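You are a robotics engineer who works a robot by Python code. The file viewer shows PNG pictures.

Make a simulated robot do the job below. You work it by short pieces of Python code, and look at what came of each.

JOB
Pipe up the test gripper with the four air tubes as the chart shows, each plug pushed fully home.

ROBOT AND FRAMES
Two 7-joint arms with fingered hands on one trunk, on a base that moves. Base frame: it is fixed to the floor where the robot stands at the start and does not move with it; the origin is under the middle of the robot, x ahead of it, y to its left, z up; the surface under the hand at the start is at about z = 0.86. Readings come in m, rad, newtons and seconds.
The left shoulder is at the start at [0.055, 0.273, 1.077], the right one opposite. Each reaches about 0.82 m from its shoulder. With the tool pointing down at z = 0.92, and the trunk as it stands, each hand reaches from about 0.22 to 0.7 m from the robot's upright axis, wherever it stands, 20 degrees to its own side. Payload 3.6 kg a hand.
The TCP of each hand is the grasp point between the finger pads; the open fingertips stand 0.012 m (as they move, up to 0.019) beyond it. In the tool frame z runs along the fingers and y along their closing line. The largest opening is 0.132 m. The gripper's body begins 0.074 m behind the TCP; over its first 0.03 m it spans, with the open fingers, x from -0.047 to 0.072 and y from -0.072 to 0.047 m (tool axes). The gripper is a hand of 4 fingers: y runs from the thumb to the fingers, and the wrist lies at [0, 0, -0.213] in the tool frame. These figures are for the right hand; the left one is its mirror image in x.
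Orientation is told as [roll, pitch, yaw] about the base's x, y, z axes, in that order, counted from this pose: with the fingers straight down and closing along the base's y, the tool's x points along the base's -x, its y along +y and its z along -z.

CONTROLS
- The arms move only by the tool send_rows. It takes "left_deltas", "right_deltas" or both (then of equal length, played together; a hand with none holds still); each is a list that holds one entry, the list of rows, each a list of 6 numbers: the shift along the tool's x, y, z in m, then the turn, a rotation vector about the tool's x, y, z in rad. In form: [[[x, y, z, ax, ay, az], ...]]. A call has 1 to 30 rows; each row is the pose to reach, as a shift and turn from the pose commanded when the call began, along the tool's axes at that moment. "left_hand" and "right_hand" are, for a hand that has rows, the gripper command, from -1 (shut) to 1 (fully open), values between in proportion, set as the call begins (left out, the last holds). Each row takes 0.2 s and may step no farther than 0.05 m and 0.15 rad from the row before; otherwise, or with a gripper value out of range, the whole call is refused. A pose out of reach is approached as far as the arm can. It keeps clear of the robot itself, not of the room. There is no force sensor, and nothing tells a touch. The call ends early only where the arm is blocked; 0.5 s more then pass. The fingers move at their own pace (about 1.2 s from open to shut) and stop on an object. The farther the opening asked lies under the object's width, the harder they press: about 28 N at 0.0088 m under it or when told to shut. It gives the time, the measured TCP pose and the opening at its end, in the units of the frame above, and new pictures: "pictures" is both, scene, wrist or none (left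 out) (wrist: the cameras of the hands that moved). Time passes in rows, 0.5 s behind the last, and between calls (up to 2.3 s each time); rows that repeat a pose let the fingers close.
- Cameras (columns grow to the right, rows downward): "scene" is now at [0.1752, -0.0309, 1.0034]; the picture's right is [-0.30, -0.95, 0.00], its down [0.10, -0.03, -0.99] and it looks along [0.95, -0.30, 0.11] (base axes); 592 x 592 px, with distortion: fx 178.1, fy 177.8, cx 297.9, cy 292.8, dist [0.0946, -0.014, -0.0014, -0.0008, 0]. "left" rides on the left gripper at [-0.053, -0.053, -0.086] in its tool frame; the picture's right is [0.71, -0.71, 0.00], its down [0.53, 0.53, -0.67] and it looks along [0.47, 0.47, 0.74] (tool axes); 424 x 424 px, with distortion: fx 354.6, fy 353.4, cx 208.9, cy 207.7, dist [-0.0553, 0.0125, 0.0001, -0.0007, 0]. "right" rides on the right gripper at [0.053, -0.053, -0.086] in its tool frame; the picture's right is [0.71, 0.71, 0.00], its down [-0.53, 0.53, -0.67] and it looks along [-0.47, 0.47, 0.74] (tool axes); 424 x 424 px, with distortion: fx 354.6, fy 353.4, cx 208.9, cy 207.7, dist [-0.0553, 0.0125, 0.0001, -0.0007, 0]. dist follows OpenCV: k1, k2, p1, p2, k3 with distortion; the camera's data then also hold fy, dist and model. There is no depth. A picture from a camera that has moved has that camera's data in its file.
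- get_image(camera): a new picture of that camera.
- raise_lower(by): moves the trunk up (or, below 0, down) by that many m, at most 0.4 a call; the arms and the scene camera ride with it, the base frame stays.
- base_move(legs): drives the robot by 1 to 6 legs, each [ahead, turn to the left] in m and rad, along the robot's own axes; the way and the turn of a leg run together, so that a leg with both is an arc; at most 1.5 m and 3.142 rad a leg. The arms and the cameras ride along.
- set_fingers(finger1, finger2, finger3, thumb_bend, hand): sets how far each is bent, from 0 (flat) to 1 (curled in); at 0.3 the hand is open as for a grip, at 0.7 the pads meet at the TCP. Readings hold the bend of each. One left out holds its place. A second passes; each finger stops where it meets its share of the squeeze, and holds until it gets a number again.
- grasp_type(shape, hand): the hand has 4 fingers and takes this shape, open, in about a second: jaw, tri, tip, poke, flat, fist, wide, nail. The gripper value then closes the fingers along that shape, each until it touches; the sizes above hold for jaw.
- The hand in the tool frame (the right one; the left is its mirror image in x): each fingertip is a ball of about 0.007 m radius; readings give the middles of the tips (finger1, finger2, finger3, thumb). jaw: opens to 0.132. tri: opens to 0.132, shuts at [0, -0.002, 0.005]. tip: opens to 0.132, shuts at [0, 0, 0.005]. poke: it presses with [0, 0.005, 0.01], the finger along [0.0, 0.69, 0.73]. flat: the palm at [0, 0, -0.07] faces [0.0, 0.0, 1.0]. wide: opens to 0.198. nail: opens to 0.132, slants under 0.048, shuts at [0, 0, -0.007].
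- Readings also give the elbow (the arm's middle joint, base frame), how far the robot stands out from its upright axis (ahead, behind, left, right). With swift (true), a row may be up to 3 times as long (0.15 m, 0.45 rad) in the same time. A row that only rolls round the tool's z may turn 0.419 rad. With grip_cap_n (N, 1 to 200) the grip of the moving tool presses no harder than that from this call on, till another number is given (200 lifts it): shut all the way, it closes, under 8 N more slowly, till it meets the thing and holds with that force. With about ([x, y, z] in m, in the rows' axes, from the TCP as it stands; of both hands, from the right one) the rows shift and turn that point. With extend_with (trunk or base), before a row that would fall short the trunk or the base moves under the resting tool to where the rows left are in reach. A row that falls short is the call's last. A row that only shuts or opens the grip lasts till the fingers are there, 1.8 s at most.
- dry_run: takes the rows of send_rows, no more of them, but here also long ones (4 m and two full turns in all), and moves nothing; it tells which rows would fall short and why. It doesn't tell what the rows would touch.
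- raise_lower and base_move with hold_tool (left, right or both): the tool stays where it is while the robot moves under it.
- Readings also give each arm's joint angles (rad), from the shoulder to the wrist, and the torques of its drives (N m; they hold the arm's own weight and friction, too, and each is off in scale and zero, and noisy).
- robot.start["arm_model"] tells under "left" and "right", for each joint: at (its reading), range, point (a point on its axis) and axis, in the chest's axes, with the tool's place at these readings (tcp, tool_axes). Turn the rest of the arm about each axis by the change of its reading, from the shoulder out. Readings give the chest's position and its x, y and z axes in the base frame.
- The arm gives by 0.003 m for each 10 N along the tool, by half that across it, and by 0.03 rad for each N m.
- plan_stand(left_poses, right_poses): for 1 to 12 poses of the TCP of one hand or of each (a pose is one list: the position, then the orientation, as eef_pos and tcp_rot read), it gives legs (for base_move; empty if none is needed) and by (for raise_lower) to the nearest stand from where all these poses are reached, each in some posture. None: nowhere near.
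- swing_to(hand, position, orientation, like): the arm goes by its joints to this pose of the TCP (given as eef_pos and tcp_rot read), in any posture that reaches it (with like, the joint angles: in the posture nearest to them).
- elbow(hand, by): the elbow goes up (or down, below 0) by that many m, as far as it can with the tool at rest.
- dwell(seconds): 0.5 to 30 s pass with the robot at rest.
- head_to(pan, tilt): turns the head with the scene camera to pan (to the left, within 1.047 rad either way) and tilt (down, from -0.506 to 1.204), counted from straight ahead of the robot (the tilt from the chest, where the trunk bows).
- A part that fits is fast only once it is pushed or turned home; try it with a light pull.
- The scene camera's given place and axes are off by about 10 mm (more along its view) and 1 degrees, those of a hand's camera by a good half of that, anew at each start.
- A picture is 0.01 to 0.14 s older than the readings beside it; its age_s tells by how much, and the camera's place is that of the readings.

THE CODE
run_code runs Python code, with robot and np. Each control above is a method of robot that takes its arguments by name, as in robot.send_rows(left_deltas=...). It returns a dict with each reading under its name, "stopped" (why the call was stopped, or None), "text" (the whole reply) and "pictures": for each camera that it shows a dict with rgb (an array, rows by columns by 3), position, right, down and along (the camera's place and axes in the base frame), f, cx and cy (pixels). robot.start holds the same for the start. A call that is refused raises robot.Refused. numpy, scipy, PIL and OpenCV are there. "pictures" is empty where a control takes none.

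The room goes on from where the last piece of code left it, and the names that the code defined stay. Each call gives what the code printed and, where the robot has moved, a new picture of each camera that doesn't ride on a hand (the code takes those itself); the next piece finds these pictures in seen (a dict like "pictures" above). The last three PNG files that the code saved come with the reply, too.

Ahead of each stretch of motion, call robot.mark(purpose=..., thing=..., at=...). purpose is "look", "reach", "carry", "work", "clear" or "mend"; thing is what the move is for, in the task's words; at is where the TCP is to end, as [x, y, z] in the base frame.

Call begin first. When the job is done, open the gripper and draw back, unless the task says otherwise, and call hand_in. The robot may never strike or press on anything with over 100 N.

Request:
begin()

```text
The code runs in /workdir/runs/start0.
clock: 0.0
left_eef_pos: [0.4193, -0.0256, 1.1535]
left_tcp_rot: [0.001, 0.0, 0.002]
left_finger_gap: 0.1319
left_shape: jaw
left_bend: [0.3, 0.3, 0.3, 0.3]
left_fingertips: [[-0.0731, -0.0002, 0.0045], [-0.0004, 0.073, 0.0047], [0.0728, 0.0001, 0.0043], [0.0001, -0.073, 0.0056]]
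left_joint angles: [2.182, 0.363, -1.051, 1.011, -1.201, 2.004, -0.295]
left_joint torques: [12.15, 4.62, 2.77, -2.12, -0.08, -0.07, 0.23]
left_elbow: [0.3162, 0.2083, 1.2356]
right_eef_pos: [0.3025, -0.4024, 1.1664]
right_tcp_rot: [0.0, 0.0, 0.0]
right_finger_gap: 0.132
right_shape: jaw
right_bend: [0.3, 0.3, 0.3, 0.3]
right_fingertips: [[0.0717, 0.0003, 0.0048], [-0.0007, 0.0711, 0.0044], [-0.0718, 0.0002, 0.0047], [0.0004, -0.0725, 0.0051]]
right_joint angles: [0.332, 2.513, 0.115, 1.712, -0.574, 1.758, 1.848]
right_joint torques: [3.64, 7.15, 3.22, -3.54, -0.03, -0.01, 0.0]
right_elbow: [0.028, -0.46, 1.3053]
trunk travel left (down, up): [-0.325, 0.351]
robot x, y, heading: [0.0002, 0.0006, -0.002]
stands out: [0.499, 0.254, 0.343, 0.536]
chest position: [0.0175, -0.0001, 1.0486]
chest axes: [[0.9969, 0.0, -0.0786], [0.0, 1.0, 0.0], [0.0786, 0.0, 0.9969]]
head pan, tilt: [-0.307, -0.106]
at 0 s; pictures: scene
```

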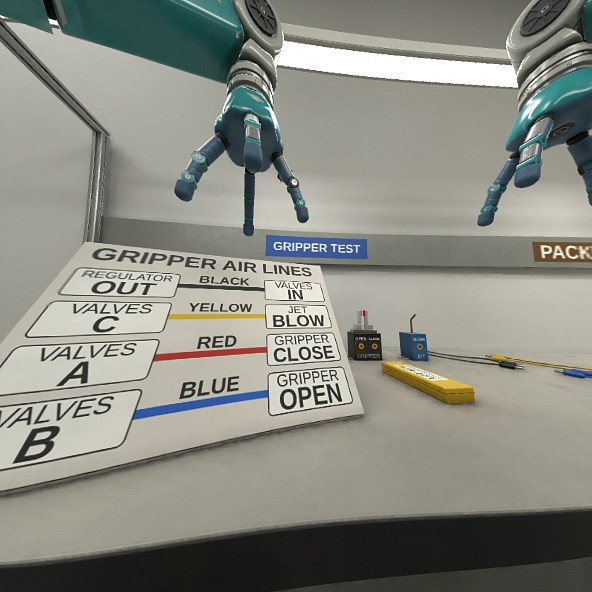

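```python
from PIL import Image
import json
print(robot.start.keys())
print({k:v for k,v in robot.start.items() if k not in('pictures','text')})
def save(p,name,scale=1):
    im=Image.fromarray(np.asarray(p['rgb']).astype(np.uint8))
    if scale!=1: im=im.resize((int(im.width*scale),int(im.height*scale)),Image.LANCZOS)
    im.save(name)
for c in ['scene','left','right']:
    r=robot.get_image(camera=c)
    p=r['pictures'][c]
    print({k:v for k,v in p.items() if k!='rgb'})
    save(p,c+'.png',2)
```

```text
dict_keys(['stopped', 'text', 'clock', 'left_eef_pos', 'left_tcp_rot', 'left_finger_gap', 'left_shape', 'left_bend', 'left_fingertips', 'left_joint angles', 'left_joint torques', 'left_elbow', 'right_eef_pos', 'right_tcp_rot', 'right_finger_gap', 'right_shape', 'right_bend', 'right_fingertips', 'right_joint angles', 'right_joint torques', 'right_elbow', 'trunk travel left (down, up)', 'robot x, y, heading', 'stands out', 'chest position', 'chest axes', 'head pan, tilt', 'pictures', 'arm_model'])
{'stopped': None, 'clock': 0.0, 'left_eef_pos': [0.4193, -0.0256, 1.1535], 'left_tcp_rot': [0.001, 0.0, 0.002], 'left_finger_gap': 0.1319, 'left_shape': 'jaw', 'left_bend': [0.3, 0.3, 0.3, 0.3], 'left_fingertips': [[-0.0731, -0.0002, 0.0045], [-0.0004, 0.073, 0.0047], [0.0728, 0.0001, 0.0043], [0.0001, -0.073, 0.0056]], 'left_joint angles': [2.182, 0.363, -1.051, 1.011, -1.201, 2.004, -0.295], 'left_joint torques': [12.15, 4.62, 2.77, -2.12, -0.08, -0.07, 0.23], 'left_elbow': [0.3162, 0.2083, 1.2356], 'right_eef_pos': [0.3025, -0.4024, 1.1664], 'right_tcp_rot': [0.0, 0.0, 0.0], 'right_finger_gap': 0.132, 'right_shape': 'jaw', 'right_bend': [0.3, 0.3, 0.3, 0.3], 'right_fingertips': [[0.0717, 0.0003, 0.0048], [-0.0007, 0.0711, 0.0044], [-0.0718, 0.0002, 0.0047], [0.0004, -0.0725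, 0.0051]], 'right_joint angles': [0.332, 2.513, 0.115, 1.712, -0.574, 1.758, 1.848], 'right_joint torques': [3.64, 7.15, 3.22, -3.54, -0.03, -0.01, 0.0], 'right_elbow': [0.028, -0.46, 1.3053], 'trunk travel left (down, up)': [-0.325, 0.351], 'robot x, y, heading': [0.0002, 0.0006, -0.002], 'stands out': [0.499, 0.254, 0.343, 0.536], 'chest position': [0.0175, -0.0001, 1.0486], 'chest axes': [[0.9969, 0.0, -0.0786], [0.0, 1.0, 0.0], [0.0786, 0.0, 0.9969]], 'head pan, tilt': [-0.307, -0.106], 'arm_model': {'left': {'at': [2.18219, 0.36355, -1.05104, 1.01055, -1.20114, 2.00329, -0.29496], 'range': [[-1.15192, 2.96706], [-0.40143, 2.56563], [-2.56563, 2.56563], [0.03491, 2.51327], [-2.86234, 2.86234], [-2.00713, 2.00713], [-3.00197, 3.00197]], 'point': [[0.0191, 0.2146, 0.0014], [0.0356, 0.2733, 0.0317], [0.112, 0.2631, 0.0847], [0.2834, 0.2115, 0.2132], [0.3286, 0.1436, 0.2651], [0.3737, -0.0265, 0.351], [0.3781, -0.0265, 0.2962]], 'axis': [[0.0002, -0.9554, -0.2955], [-0.5745, -0.242, 0.7819], [-0.8168, 0.1086, -0.5666], [0.5246, -0.2688, -0.8078], [-0.2306, 0.8685, -0.4388], [0.9537, 0.2912, 0.0751], [-0.0786, 0.0002, 0.9969]], 'slides': [False, False, False, False, False, False, False], 'tcp': [0.3905, -0.0265, 0.1388], 'tool_axes': [[-0.9969, -0.0005, -0.0786], [-0.0005, 1.0, -0.0002], [0.0786, -0.0002, -0.9969]]}, 'right': {'at': [0.33144, 2.51345, 0.11589, 1.71147, -0.57386, 1.75807, 1.84848], 'range': [[-1.15192, 2.96706], [-0.40143, 2.56563], [-2.56563, 2.56563], [0.03491, 2.51327], [-2.86234, 2.86234], [-2.00713, 2.00713], [-3.00197, 3.00197]], 'point': [[0.0191, -0.2145, 0.0015], [0.0257, -0.2822, 0.0025], [0.0074, -0.3381, 0.0753], [-0.0089, -0.4631, 0.2561], [0.0747, -0.4548, 0.304], [0.2563, -0.402, 0.3549], [0.2606, -0.402, 0.3]], 'axis': [[-0.0002, -0.9553,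 0.2956], [-0.9454, -0.0962, -0.3115], [-0.1955, -0.5973, 0.7778], [-0.3685, 0.7798, 0.5061], [0.9273, 0.2695, 0.2598], [-0.2735, 0.9616, -0.0214], [0.0786, 0.0001, -0.9969]], 'slides': [False, False, False, False, False, False, False], 'tcp': [0.273, -0.4019, 0.1426], 'tool_axes': [[-0.9969, -0.0003, -0.0786], [-0.0003, 1.0, 0.0001], [0.0786, 0.0001, -0.9969]]}}}
{'position': array([ 0.1752, -0.0309,  1.0034]), 'right': array([-3.029e-01, -9.530e-01,  2.000e-04]), 'down': array([ 0.1012, -0.0323, -0.9943]), 'along': array([ 0.9476, -0.3012,  0.1062]), 'f': 178.1, 'cx': 297.9, 'cy': 292.8, 'fy': 177.8, 'dist': array([ 0.0946, -0.014 , -0.0014, -0.0008,  0.    ]), 'model': 'radial', 'age_s': 0.141}
{'position': array([ 0.4706, -0.0779,  1.2389]), 'right': array([-7.075e-01, -7.067e-01,  3.000e-04]), 'down': array([-0.526 ,  0.527 ,  0.6675]), 'along': array([-0.4719,  0.4721, -0.7446]), 'f': 354.6, 'cx': 208.9, 'cy': 207.7, 'fy': 353.4, 'dist': array([-0.0553,  0.0125,  0.0001, -0.0007,  0.    ]), 'model': 'radial', 'age_s': 0.135}
{'position': array([ 0.2478, -0.4543,  1.253 ]), 'right': array([-7.072e-01,  7.070e-01,  1.000e-04]), 'down': array([0.5267, 0.5267, 0.6672]), 'along': array([ 0.4717,  0.4719, -0.7449]), 'f': 354.6, 'cx': 208.9, 'cy': 207.7, 'fy': 353.4, 'dist': array([-0.0553,  0.0125,  0.0001, -0.0007,  0.    ]), 'model': 'radial', 'age_s': 0.13}
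at 0 s; pictures: scene.png, left.png, right.png
```

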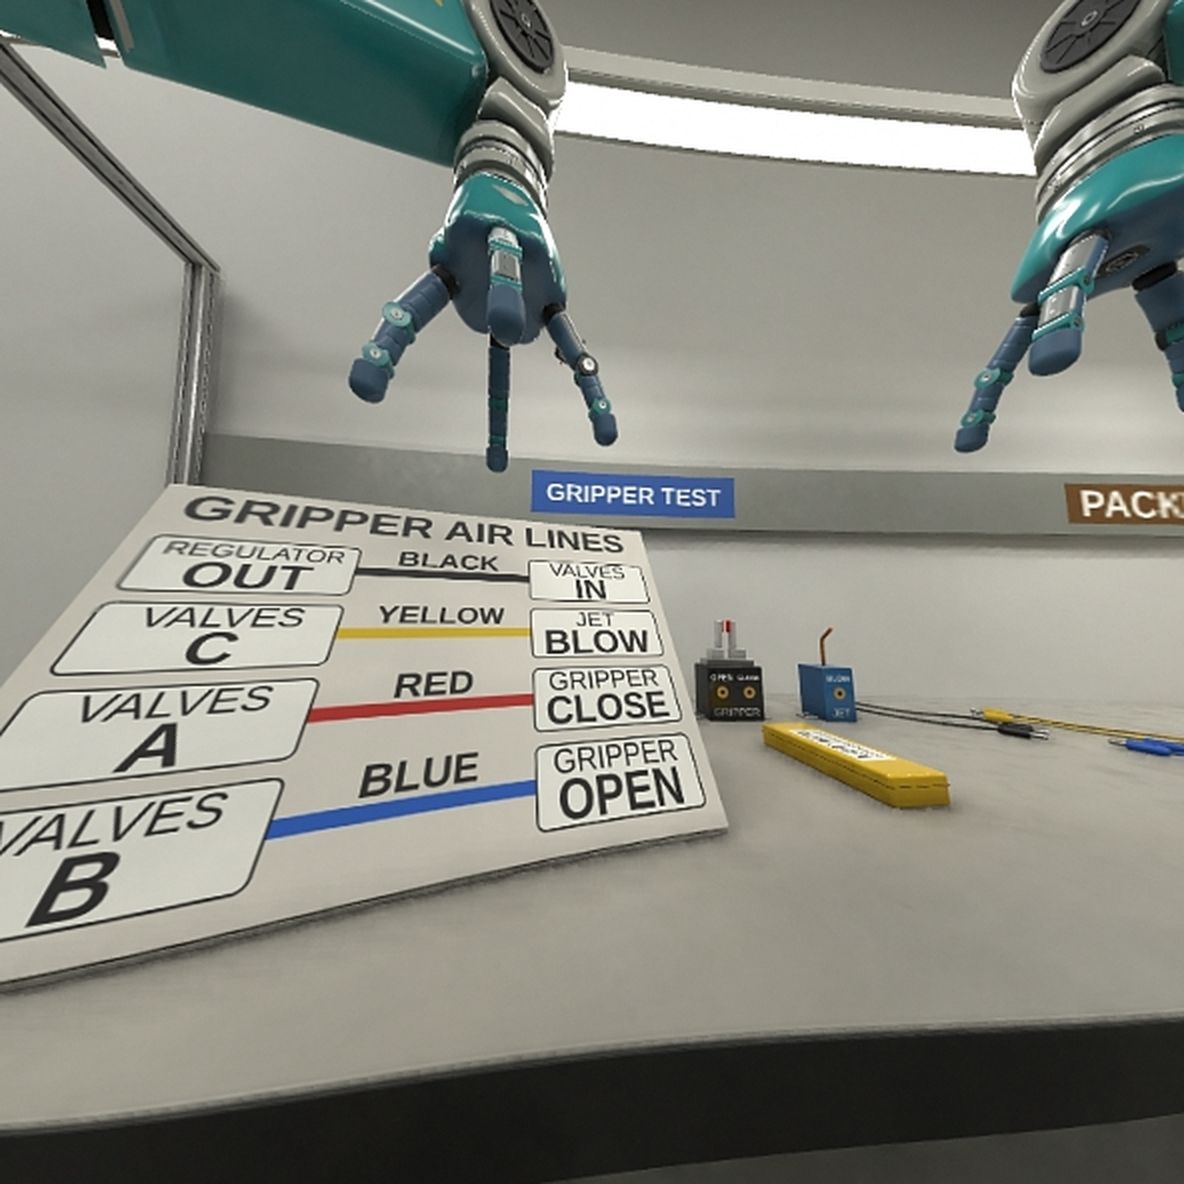

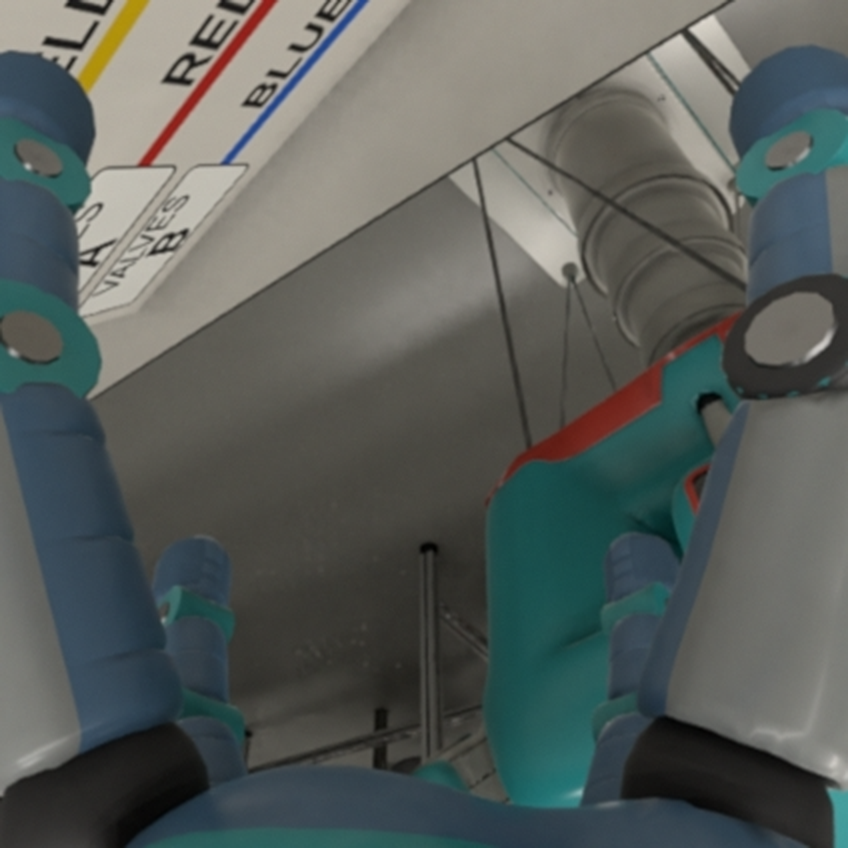

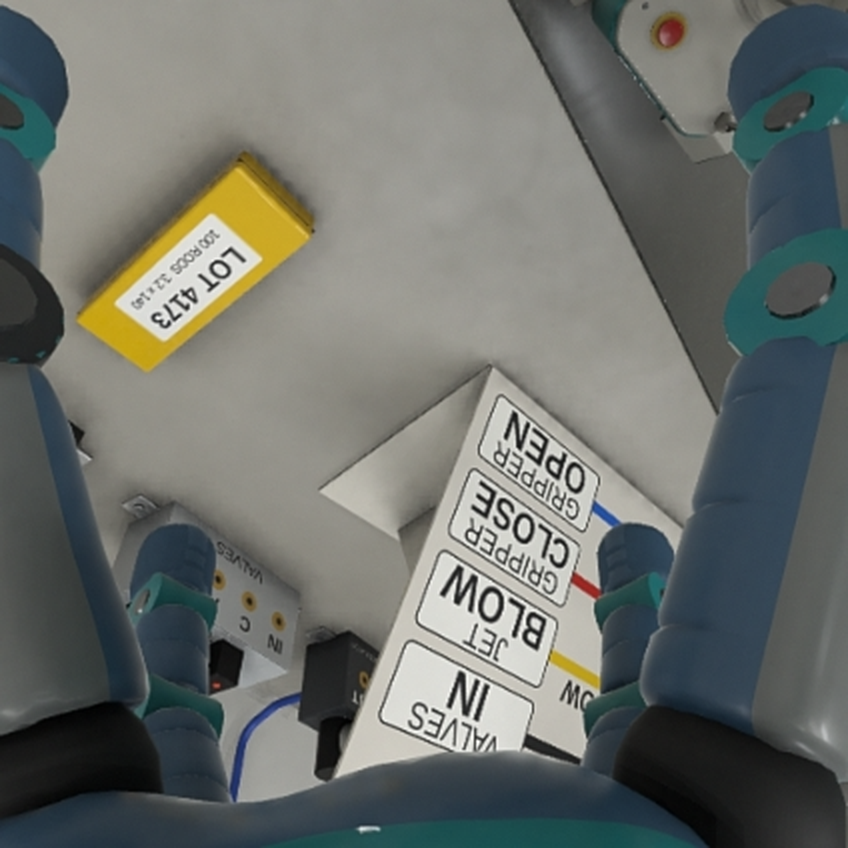

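```python
import cv2
from scipy.spatial.transform import Rotation as Rot
np.set_printoptions(precision=4,suppress=True,linewidth=160)
def Kd(p):
    return np.array([[p['f'],0,p['cx']],[0,p['fy'],p['cy']],[0,0,1.]]),np.array(p['dist'],float)
def camR(p):
    M=np.array([p['right'],p['down'],p['along']],float).T
    u,s,vt=np.linalg.svd(M); return u@vt
def ray(p,u,v):
    K,d=Kd(p)
    x=cv2.undistortPointsIter(np.array([[[u,v]]],float),K,d,None,None,(cv2.TERM_CRITERIA_COUNT|cv2.TERM_CRITERIA_EPS,100,1e-9))[0,0]
    r=camR(p)@np.array([x[0],x[1],1.]); return np.array(p['position'],float),r/np.linalg.norm(r)
def onz(p,u,v,z):
    o,r=ray(p,u,v); return o+r*(z-o[2])/r[2]
def proj(p,P):
    K,d=Kd(p); P=np.atleast_2d(np.array(P,float))
    c=(P-np.array(p['position']))@camR(p)
    return cv2.projectPoints(c,np.zeros(3),np.zeros(3),K,d)[0].reshape(-1,2)
def tri(obs):
    A=np.zeros((3,3));b=np.zeros(3);rs=[]
    for p,u,v in obs:
        o,r=ray(p,u,v);M=np.eye(3)-np.outer(r,r);A+=M;b+=M@o;rs.append((o,M))
    X=np.linalg.solve(A,b); return X,[round(float(np.linalg.norm(M@(X-o))),4) for o,M in rs]
def crop(p,name,x0,y0,x1,y1,s=4,grid=None):
    from PIL import ImageDraw
    im=Image.fromarray(np.asarray(p['rgb']).astype(np.uint8)).crop((x0,y0,x1,y1)).resize(((x1-x0)*s,(y1-y0)*s),Image.BICUBIC)
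    if grid:
        d=ImageDraw.Draw(im)
        for x in range((x0//grid+1)*grid,x1,grid):
            X=(x-x0+.5)*s; d.line([X,0,X,8],fill=(255,0,255)); d.text((X+2,8),str(x),fill=(255,0,255))
        for y in range((y0//grid+1)*grid,y1,grid):
            Y=(y-y0+.5)*s; d.line([0,Y,8,Y],fill=(255,0,255)); d.text((10,Y-5),str(y),fill=(255,0,255))
    im.save(name)
S0=robot.get_image(camera='scene')['pictures']['scene']
R0=robot.get_image(camera='right')['pictures']['right']
L0=robot.get_image(camera='left')['pictures']['left']
robot.mark(purpose='look',thing='test gripper, valves, regulator and air tubes',at=[0.3025,-0.4024,1.42])
r=robot.raise_lower(by=0.25)
print(r['text'])
r=robot.head_to(pan=-0.5,tilt=0.65)
print(r['text'])
S1=r['pictures']['scene']; save(S1,'scene.png',2)
R1=robot.get_image(camera='right')['pictures']['right'];save(R1,'right.png',2)
```

```text
clock: 3.6
left_eef_pos: [0.4181, -0.0267, 1.403]
left_tcp_rot: [0.001, 0.001, 0.004]
left_finger_gap: 0.1319
left_shape: jaw
left_bend: [0.3, 0.3, 0.3, 0.3]
left_fingertips: [[-0.0731, -0.0002, 0.0045], [-0.0004, 0.073, 0.0047], [0.0728, 0.0001, 0.0043], [0.0001, -0.073, 0.0056]]
left_joint angles: [2.121, 0.323, -1.084, 0.923, -1.208, 1.991, -0.374]
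left_joint torques: [13.12, 4.82, 2.57, -2.11, -0.06, 0.03, 0.17]
left_elbow: [0.2991, 0.204, 1.4892]
right_eef_pos: [0.3019, -0.4019, 1.4143]
right_tcp_rot: [0.0, 0.002, 0.0]
right_finger_gap: 0.132
right_shape: jaw
right_bend: [0.3, 0.3, 0.3, 0.3]
right_fingertips: [[0.0717, 0.0003, 0.0048], [-0.0007, 0.0711, 0.0044], [-0.0718, 0.0002, 0.0047], [0.0004, -0.0725, 0.0051]]
right_joint angles: [0.147, 2.56, 0.154, 1.662, -0.546, 1.714, 1.794]
right_joint torques: [3.98, 7.54, 3.36, -4.05, 0.04, 0.05, -0.09]
right_elbow: [0.0215, -0.4514, 1.5637]
trunk travel left (down, up): [-0.575, 0.101]
robot x, y, heading: [0.0002, 0.0006, -0.002]
stands out: [0.499, 0.254, 0.345, 0.521]
chest position: [0.0027, -0.0003, 1.2978]
chest axes: [[1.0, 0.0, -0.0031], [0.0, 1.0, 0.0001], [0.0031, -0.0001, 1.0]]
head pan, tilt: [-0.307, -0.106]
clock: 5.1
left_eef_pos: [0.4176, -0.0257, 1.4036]
left_tcp_rot: [0.001, 0.001, 0.002]
left_finger_gap: 0.1319
left_shape: jaw
left_bend: [0.3, 0.3, 0.3, 0.3]
left_fingertips: [[-0.0731, -0.0002, 0.0045], [-0.0004, 0.073, 0.0047], [0.0728, 0.0001, 0.0043], [0.0001, -0.073, 0.0056]]
left_joint angles: [2.122, 0.323, -1.084, 0.922, -1.206, 1.993, -0.374]
left_joint torques: [12.92, 4.79, 2.95, -2.21, 0.01, -0.12, 0.15]
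left_elbow: [0.2991, 0.204, 1.4892]
right_eef_pos: [0.3013, -0.4019, 1.4165]
right_tcp_rot: [0.0, 0.002, 0.0]
right_finger_gap: 0.132
right_shape: jaw
right_bend: [0.3, 0.3, 0.3, 0.3]
right_fingertips: [[0.0717, 0.0003, 0.0048], [-0.0007, 0.0711, 0.0044], [-0.0718, 0.0002, 0.0047], [0.0004, -0.0725, 0.0051]]
right_joint angles: [0.148, 2.559, 0.154, 1.662, -0.546, 1.716, 1.794]
right_joint torques: [4.03, 6.98, 3.36, -3.84, -0.03, 0.02, -0.01]
right_elbow: [0.0215, -0.4514, 1.5637]
trunk travel left (down, up): [-0.575, 0.101]
robot x, y, heading: [0.0002, 0.0006, -0.002]
stands out: [0.499, 0.254, 0.345, 0.521]
chest position: [0.0027, -0.0003, 1.2979]
chest axes: [[1.0, 0.0, -0.0031], [0.0, 1.0, 0.0001], [0.0031, -0.0001, 1.0]]
head pan, tilt: [-0.501, 0.649]
at 5 s; pictures: scene, scene.png, right.png
```

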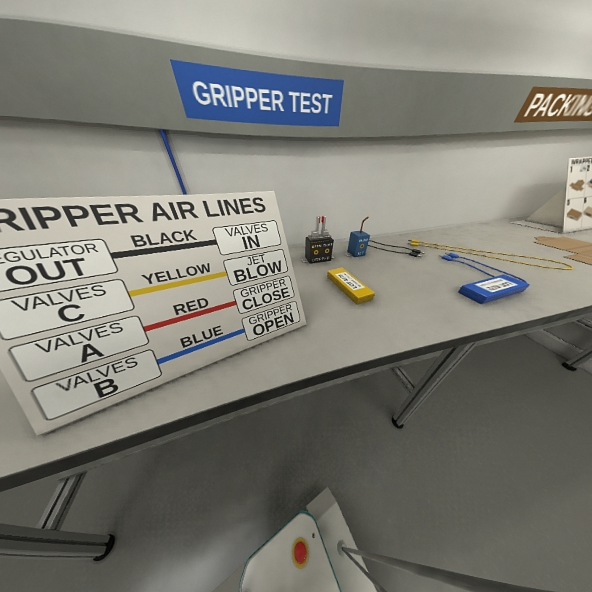

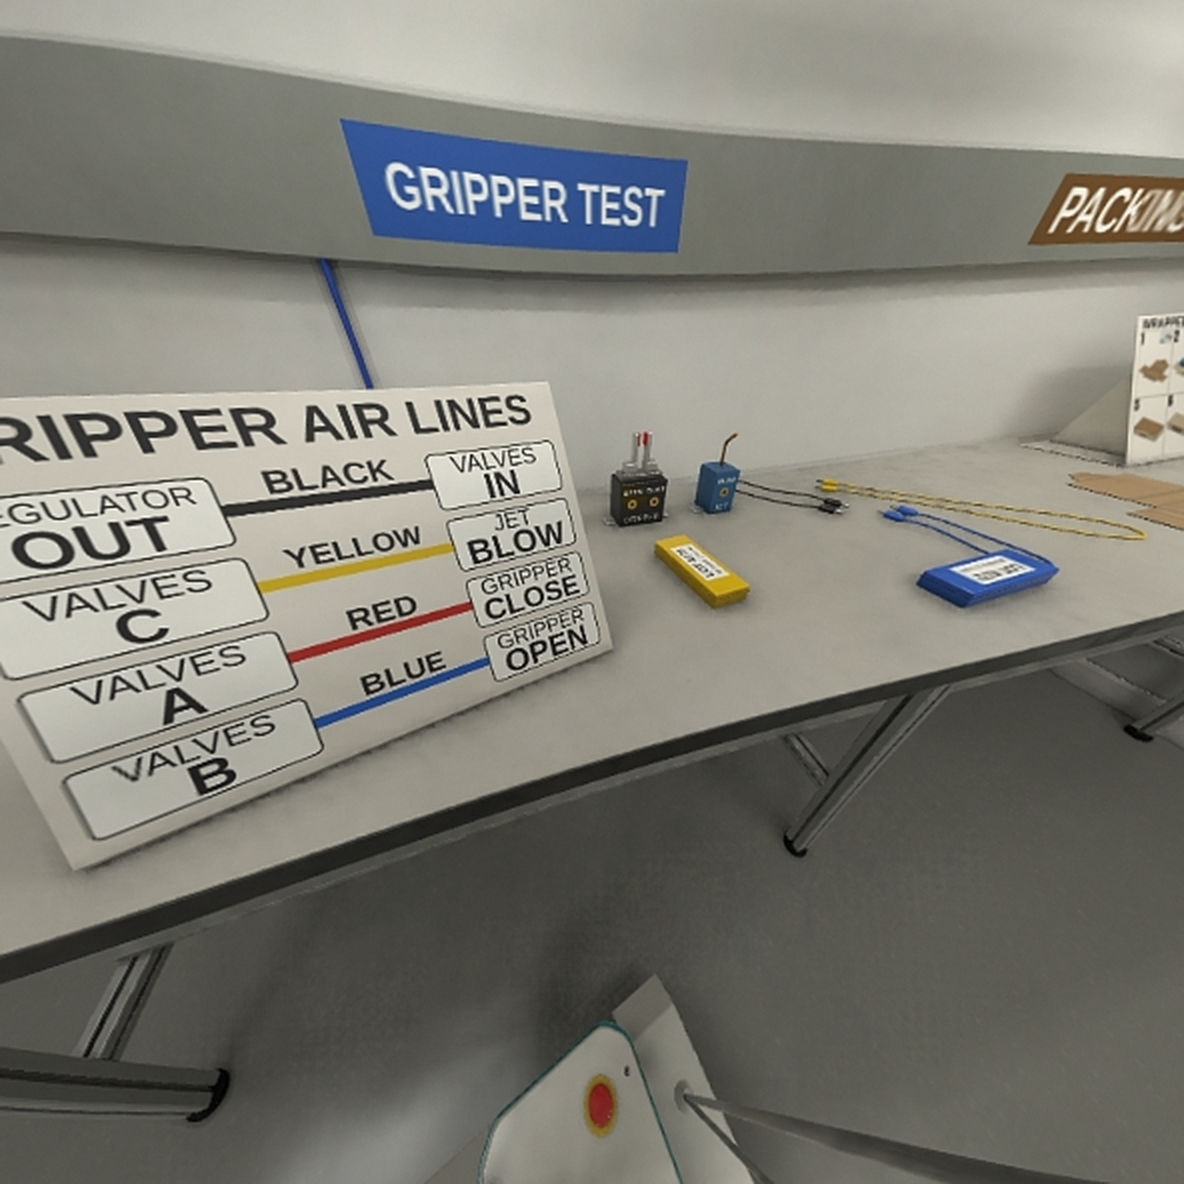

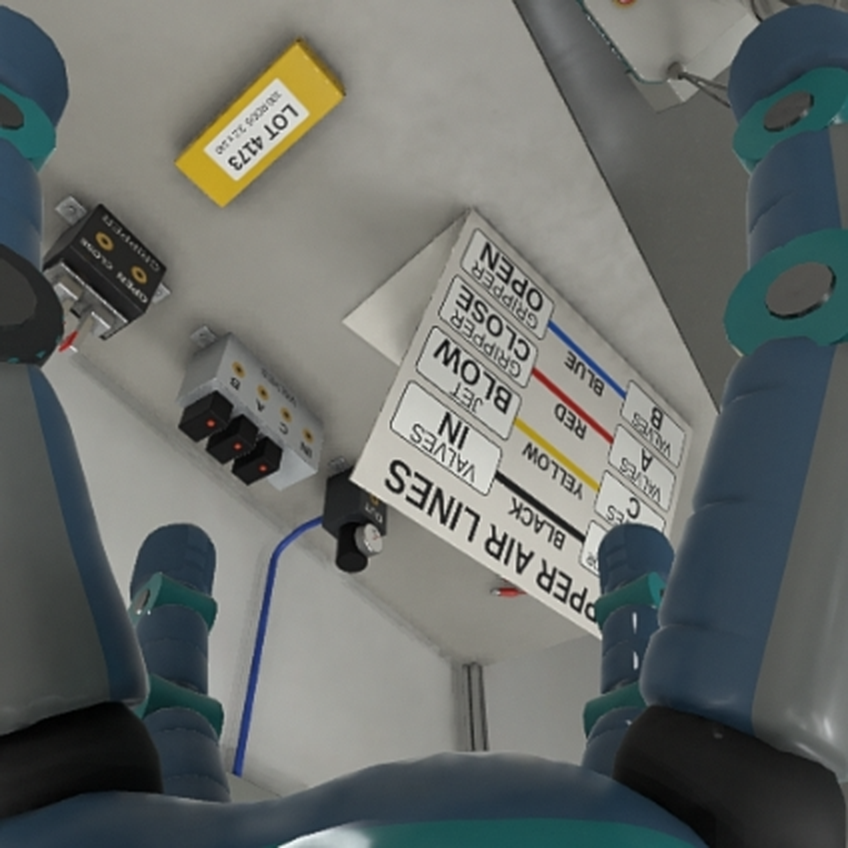

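```python
L1=robot.get_image(camera='left')['pictures']['left'];save(L1,'left.png',2)
print({k:v for k,v in S1.items() if k!='rgb'})
Z=0.86
for n,(u,v) in dict(edge1=(0,955),edge2=(600,765),edge3=(1180,615),chartL=(75,868),chartR=(612,650),grip=(640,526),jet=(720,514),yb1=(715,607),yb2=(748,596),yb3=(655,552),blk=(830,507),yel=(828,486),yelU=(1147,535),blue=(895,515),bb1=(965,607),bb2=(1055,578),bb3=(917,587),back1=(800,468),back2=(1000,440),card=(1075,478)).items():
    print(n,onz(S1,u/2,v/2,Z))
for n,(u,v) in dict(edge1=(515,0),edge2=(718,410),chartR=(472,208),chartRb=(343,320),red=(508,592),post=(470,662),back=(80,360),regscrew=(340,465),valscrew=(203,335),gscrew=(70,210),yb=(302,40)).items():
    print(n,onz(R1,u/2,v/2,Z))
print(tri([(S1,612/2,650/2),(R1,472/2,208/2),(R0,492/2,366/2),(S0,727/2,829/2)]))
print(tri([(S1,549/2,381/2),(R1,352/2,481/2),(S0,640/2,531/2)]))
print(tri([(S1,632/2,504/2),(R1,139/2,274/2),(S0,722/2,692/2)]))
crop(S1,'c.png',290,190,592,330,4,20)
```

```text
{'position': array([ 0.1626, -0.0475,  1.1792]), 'right': array([-0.4797, -0.8774,  0.0003]), 'down': array([-0.5306,  0.2898, -0.7965]), 'along': array([ 0.6988, -0.3822, -0.6046]), 'f': 178.1, 'cx': 297.9, 'cy': 292.8, 'fy': 177.8, 'dist': array([ 0.0946, -0.014 , -0.0014, -0.0008,  0.    ]), 'model': 'radial', 'age_s': 0.133}
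edge1 [0.3829 0.2291 0.86  ]
edge2 [ 0.3003 -0.1272  0.86  ]
edge3 [ 0.1456 -0.8308  0.86  ]
chartL [0.4214 0.2123 0.86  ]
chartR [ 0.4104 -0.2052  0.86  ]
grip [ 0.6553 -0.4123  0.86  ]
jet [ 0.6194 -0.5774  0.86  ]
yb1 [ 0.4113 -0.3685  0.86  ]
yb2 [ 0.4075 -0.4254  0.86  ]
yb3 [ 0.566  -0.3819  0.86  ]
blk [ 0.5347 -0.78    0.86  ]
yel [ 0.6045 -0.873   0.86  ]
yelU [ 0.2292 -1.0726  0.86  ]
blue [ 0.4545 -0.8429  0.86  ]
bb1 [ 0.2635 -0.6431  0.86  ]
bb2 [ 0.2418 -0.8128  0.86  ]
bb3 [ 0.3137 -0.6396  0.86  ]
back1 [ 0.7109 -0.9215  0.86  ]
back2 [ 0.5765 -1.5028  0.86  ]
card [ 0.3768 -1.298   0.86  ]
edge1 [ 0.2786 -0.312   0.86  ]
edge2 [0.3888 0.2043 0.86  ]
chartR [ 0.4253 -0.2026  0.86  ]
chartRb [ 0.6116 -0.2053  0.86  ]
red [0.8177 0.3151 0.86  ]
post [1.0062 0.4342 0.86  ]
back [ 0.8649 -0.3842  0.86  ]
regscrew [ 0.7853 -0.06    0.86  ]
valscrew [ 0.7356 -0.3025  0.86  ]
gscrew [ 0.7009 -0.4803  0.86  ]
yb [ 0.4233 -0.4145  0.86  ]
(array([ 0.4208, -0.2053,  0.859 ]), [0.008, 0.0052, 0.0064, 0.0037])
(array([ 0.5688, -0.2104,  1.1198]), [0.0039, 0.0076, 0.0039])
(array([ 0.6819, -0.4027,  0.8977]), [0.0054, 0.0076, 0.0028])
at 5 s; pictures: left.png, c.png
```

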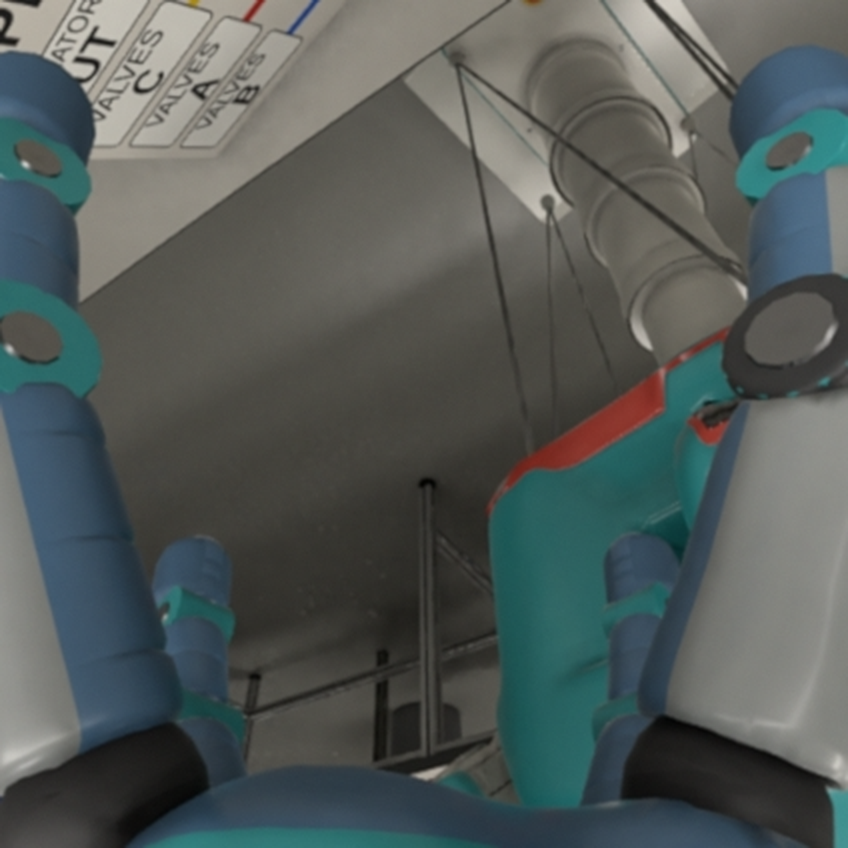

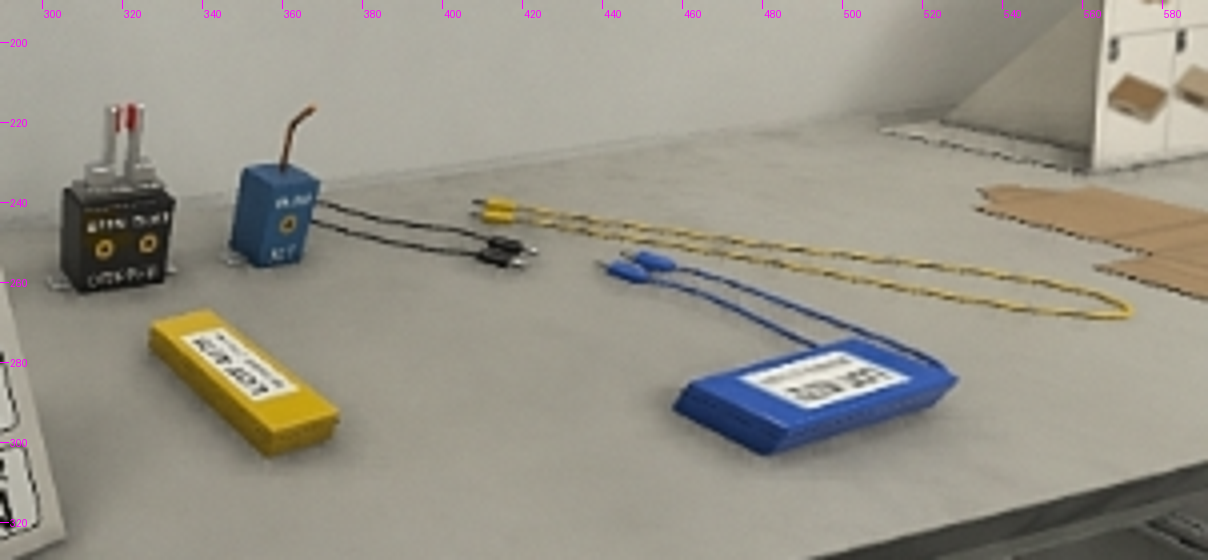

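```python
robot.mark(purpose='look',thing='left end of the bench and the red tube',at=[0.3013,-0.4019,1.4165])
r=robot.head_to(pan=0.7,tilt=0.55)
S2=r['pictures']['scene']; save(S2,'scene.png',2)
th=-0.222
nn=np.array([np.cos(th),np.sin(th),0]);tt=np.array([-np.sin(th),np.cos(th),0])
def B(P): P=np.array(P,float); return np.array([P@nn,P@tt,P[2]])
def W(n,t,z): return n*nn+t*tt+np.array([0,0,z])
for n,(u,v) in dict(leg1=(795,850),leg2=(215,1095),leg3=(1137,732)).items():
    print(n,B(onz(S1,u/2,v/2,0.01)))
for z in (0.1,0.2,0.3):
    print(z,onz(S1,654/2,975/2,z),onz(S1,612/2,1022/2,z),onz(L1,405/2,76/2,z),onz(L1,550/2,222/2,z))
print(tri([(L0,568/2,268/2),(L1,547/2,201/2)]),tri([(L0,560/2,288/2),(L1,550/2,222/2)]))
print(tri([(S1,683/2,1095/2),(R1,676/2,70/2),(R0,725/2,122/2)]))
print(tri([(S1,600/2,1105/2),(R0,668/2,32/2)]))
```

```text
leg1 [ 0.3834 -0.6234  0.01  ]
leg2 [0.3827 0.6346 0.01  ]
leg3 [ 0.4062 -1.9066  0.01  ]
0.1 [ 0.2296 -0.2168  0.1   ] [ 0.2219 -0.1151  0.1   ] [0.2049 0.2194 0.1   ] [-0.2191  0.2132  0.1   ]
0.2 [ 0.2234 -0.2011  0.2   ] [ 0.2164 -0.1088  0.2   ] [0.224 0.198 0.2  ] [-0.1694  0.1922  0.2   ]
0.3 [ 0.2172 -0.1854  0.3   ] [ 0.2109 -0.1026  0.3   ] [0.2432 0.1765 0.3   ] [-0.1197  0.1712  0.3   ]
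(array([-0.1255,  0.1673,  0.2101]), [0.0004, 0.0004]) (array([-0.1974,  0.2138,  0.1337]), [0.0091, 0.0091])
(array([ 0.1831, -0.1086,  0.6603]), [0.0489, 0.03, 0.0332])
(array([ 0.1696, -0.0538,  0.2228]), [0.008, 0.008])
at 7 s; pictures: scene, scene.png
```

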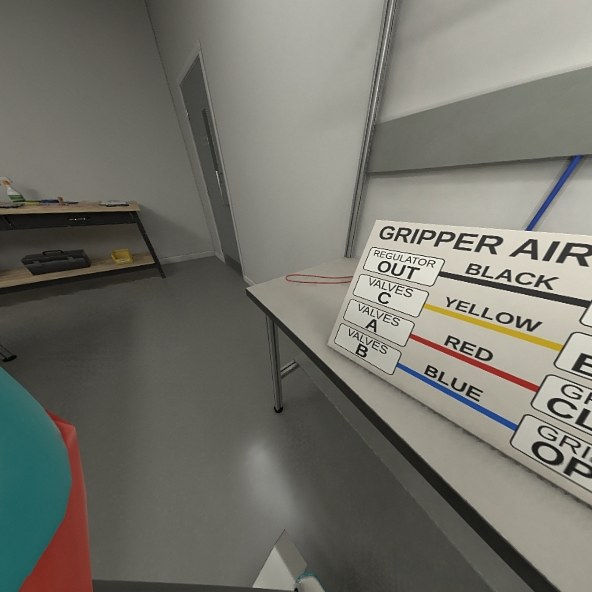

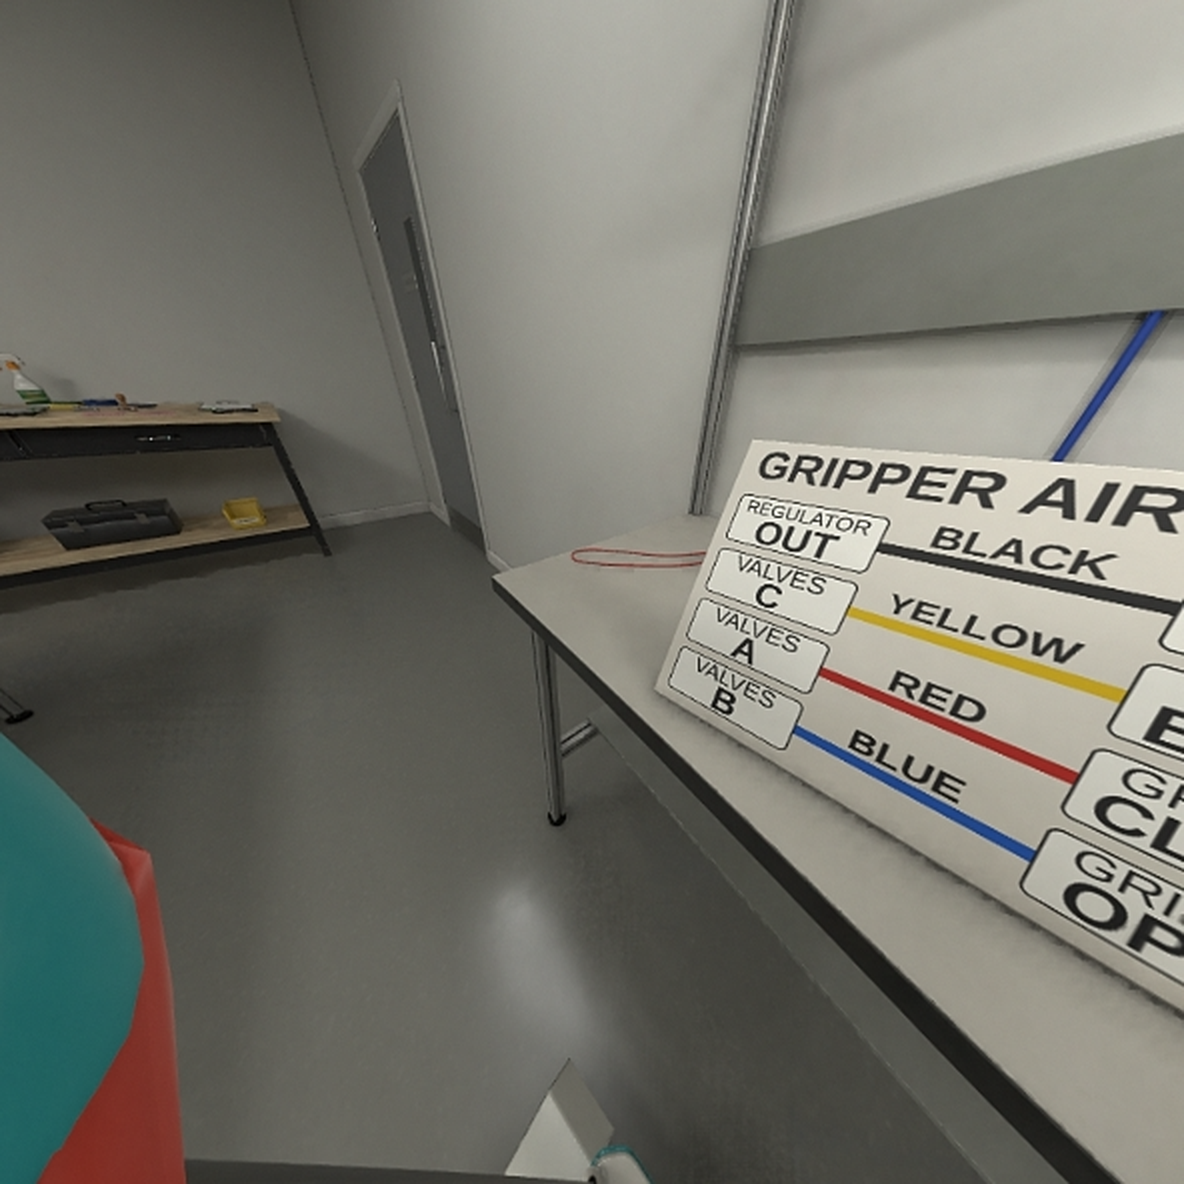

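```python
def onn(p,u,v,n):
    o,r=ray(p,u,v); return o+r*(n-o@nn)/(r@nn)
def ont(p,u,v,t):
    o,r=ray(p,u,v); return o+r*(t-o@tt)/(r@tt)
print('post top',B(onn(S0,203/2,270/2,0.9)), 'rail', B(ont(S0,0,40/2,0.66)))
for n in (0.5,0.6,0.7): print('lamp',B(onn(S0,800/2,160/2,n)))
print('duct',B(onn(S1,250,132,0.88)),B(onn(S1,250,45,0.88)))
for n,(u,v) in dict(end=(493,578),redU=(572,555),chartL=(655,690),post=(695,515)).items(): print(n,B(onz(S2,u/2,v/2,.86)))
for n,(u,v) in dict(B_=(238,370),A=(263,393),C=(286,414),IN=(308,436),OUT=(374,499),OPEN=(139,274),CLOSE=(104,241)).items(): print(n,B(onz(R1,u/2,v/2,.898)))
print(B(tri([(R0,279/2,621/2),(R1,308/2,436/2)])[0]),B(tri([(R0,249/2,602/2),(R1,286/2,414/2)])[0]))
# finger geometry of left hand from S0, plane x = tcp x
def onx(p,u,v,x):
    o,r=ray(p,u,v); return o+r*(x-o[0])/r[0]
for (u,v) in [(440,275),(398,315),(374,352),(368,385),(552,315),(587,365),(601,405),(606,432)]:
    print(onx(S0,u/2,v/2,0.4193)-np.array([0.4193,-0.0256,1.1535]))
crop(S0,'c.png',160,70,330,250,6,10)
AM=robot.start['arm_model']
def fk(side,q):
    m=AM[side]; T=np.eye(4); pts=[];axs=[]
    for i in range(7):
        p=np.array(m['point'][i]);a=np.array(m['axis'][i]);a=a/np.linalg.norm(a)
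        pts.append(T[:3,:3]@p+T[:3,3]);axs.append(T[:3,:3]@a)
        Rr=Rot.from_rotvec(a*(q[i]-m['at'][i])).as_matrix()
        D=np.eye(4);D[:3,:3]=Rr;D[:3,3]=p-Rr@p;T=T@D
    return T[:3,:3]@np.array(m['tcp'])+T[:3,3],T[:3,:3]@np.array(m['tool_axes']).T,np.array(pts),np.array(axs)
p,Rr,pts,axs=fk('right',r['right_joint angles'])
C=np.array(r['chest axes']).T;cp=np.array(r['chest position'])
print(C@p+cp,r['right_eef_pos']);print(C@Rr);print(pts@C.T+cp)
print(np.linalg.norm(np.diff(pts,axis=0),axis=1))
```

```text
post top [0.9    0.6663 1.6539] rail [0.6457 0.66   1.6818]
lamp [ 0.5    -0.2205  1.4595]
lamp [ 0.6    -0.2916  1.601 ]
lamp [ 0.7    -0.3626  1.7425]
duct [ 0.88   -0.0736  1.2162] [ 0.88   -0.0999  1.3555]
end [0.3278 0.6618 0.86  ]
redU [0.4948 0.6536 0.86  ]
chartL [0.373  0.2951 0.86  ]
post [0.8756 0.6513 0.86  ]
B_ [ 0.7585 -0.0936  0.898 ]
A [ 0.7571 -0.054   0.898 ]
C [ 0.7555 -0.0158  0.898 ]
IN [0.7559 0.0251 0.898 ]
OUT [0.754  0.1581 0.898 ]
OPEN [ 0.7598 -0.2362  0.898 ]
CLOSE [ 0.761  -0.2796  0.898 ]
[0.7546 0.0254 0.8987] [ 0.75   -0.0192  0.9049]
[0.     0.0227 0.0759]
[0.     0.0459 0.0422]
[0.     0.0581 0.0152]
[ 0.      0.0608 -0.006 ]
[ 0.     -0.05    0.0717]
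[ 0.     -0.0761  0.0416]
[ 0.     -0.087   0.0137]
[ 0.     -0.0909 -0.0063]
[ 0.3017 -0.4019  1.4177] [0.3013, -0.4019, 1.4166]
[[-1.     -0.0014 -0.0011]
 [-0.0015  1.     -0.0003]
 [ 0.0011 -0.0003 -1.    ]]
[[ 0.0218 -0.2147  1.2993]
 [ 0.0248 -0.2827  1.2995]
 [ 0.0162 -0.3343  1.3771]
 [ 0.0241 -0.4497  1.5647]
 [ 0.113  -0.445   1.6025]
 [ 0.3019 -0.4019  1.6306]
 [ 0.3018 -0.4019  1.5756]]
[0.068  0.0936 0.2204 0.0967 0.1958 0.0551]
at 7 s; pictures: c.png
```

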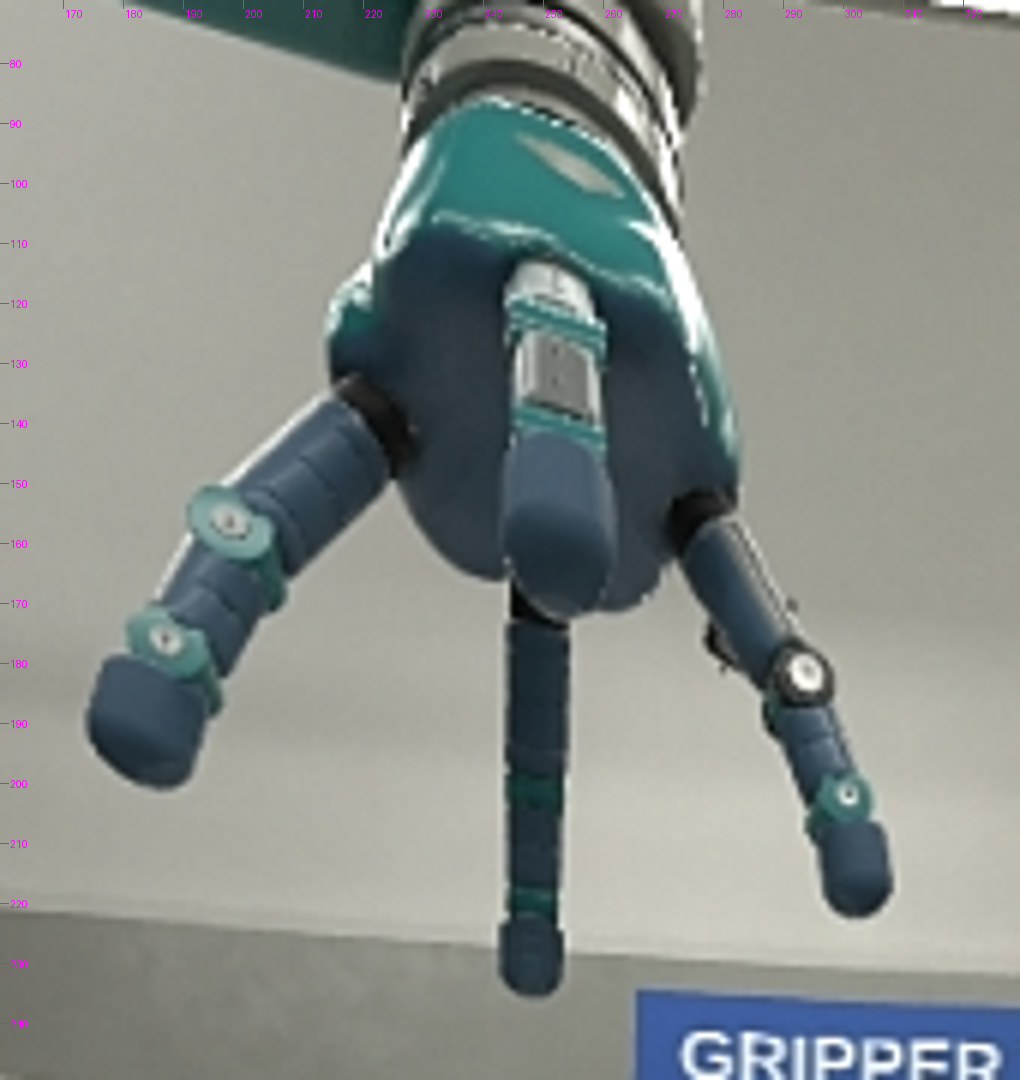

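```python
from scipy.optimize import least_squares
UP=np.array([0,0,1.])
RD=np.diag([-1.,1,-1])
def toolR(rpy): return Rot.from_euler('xyz',rpy).as_matrix()@RD
def rpy_of(Rm): return Rot.from_matrix(Rm@RD).as_euler('xyz')
FW=np.array([-1,1,0])/np.sqrt(2); SD=np.array([1,1,0])/np.sqrt(2)  # tool: forward (plug axis), picture right
def gripR(az,tilt=0.,roll=0.):
    # az: heading of plug axis in the base frame; tilt: hand leans back (fingers point forward)
    f=np.array([np.cos(az),np.sin(az),0]); rt=np.cross(f,UP)
    z=-UP*np.cos(tilt)+f*np.sin(tilt); fw=f*np.cos(tilt)+UP*np.sin(tilt)
    M=np.array([fw,rt,z]).T@np.array([FW,SD,[0,0,1]])
    return Rot.from_rotvec(f*roll).as_matrix()@M
print(np.linalg.det(gripR(0.3,0.2)))
rng=np.array(AM['right']['range'])
def iks(P,Rm,stand,cz,N=40,seed=0):
    hd=stand[2]; C=Rot.from_euler('z',hd).as_matrix(); cp=np.array([stand[0],stand[1],cz])
    Pl=C.T@(P-cp);Rl=C.T@Rm; rs=np.random.RandomState(seed);out=[]
    for k in range(N):
        q0=rng[:,0]+rs.rand(7)*(rng[:,1]-rng[:,0])
        def f(q):
            p,R_,_,_=fk('right',q); return np.r_[p-Pl,0.3*Rot.from_matrix(R_@Rl.T).as_rotvec()]
        s=least_squares(f,q0,bounds=(rng[:,0],rng[:,1]),max_nfev=40)
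        if s.cost<1e-8:
            pts=fk('right',s.x)[2]@C.T+cp
            out.append((s.x,B(pts[3]),B(pts[5])))
    return sorted(out,key=lambda o:(np.sign(o[0][5]),o[1][2]))
hd=th+np.pi/2
import time
t0=time.time()
for name,tp,tr in [('reg',0.158,-0.15),('valC',-0.016,-0.35)]:
    st=W(0.06,tr,0);print(name)
    for q,e,w in iks(W(0.715,tp,0.9),gripR(th,0.25),(st[0],st[1],hd),1.298,N=25):
        print(q.round(2),e.round(2),w.round(2))
print(time.time()-t0)
```

```text
-0.9999999999999998
reg
Traceback (most recent call last):
  File "code6", line 33, in <module>
    for q,e,w in iks(W(0.715,tp,0.9),gripR(th,0.25),(st[0],st[1],hd),1.298,N=25):
                 ~~~^^^^^^^^^^^^^^^^^^^^^^^^^^^^^^^^^^^^^^^^^^^^^^^^^^^^^^^^^^^^
  File "code6", line 23, in iks
    s=least_squares(f,q0,bounds=(rng[:,0],rng[:,1]),max_nfev=40)
  File "code6", line 22, in f
    p,R_,_,_=fk('right',q); return np.r_[p-Pl,0.3*Rot.from_matrix(R_@Rl.T).as_rotvec()]
                                                  ~~~~~~~~~~~~~~~^^^^^^^^^
ValueError: Non-positive determinant (left-handed or null coordinate frame) in rotation matrix 0: [[-0.981   0.1062 -0.1621]
 [-0.0453 -0.939  -0.3409]
 [ 0.1885  0.3271 -0.926 ]].
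at 7 s; pictures: none, as the robot has not moved
```

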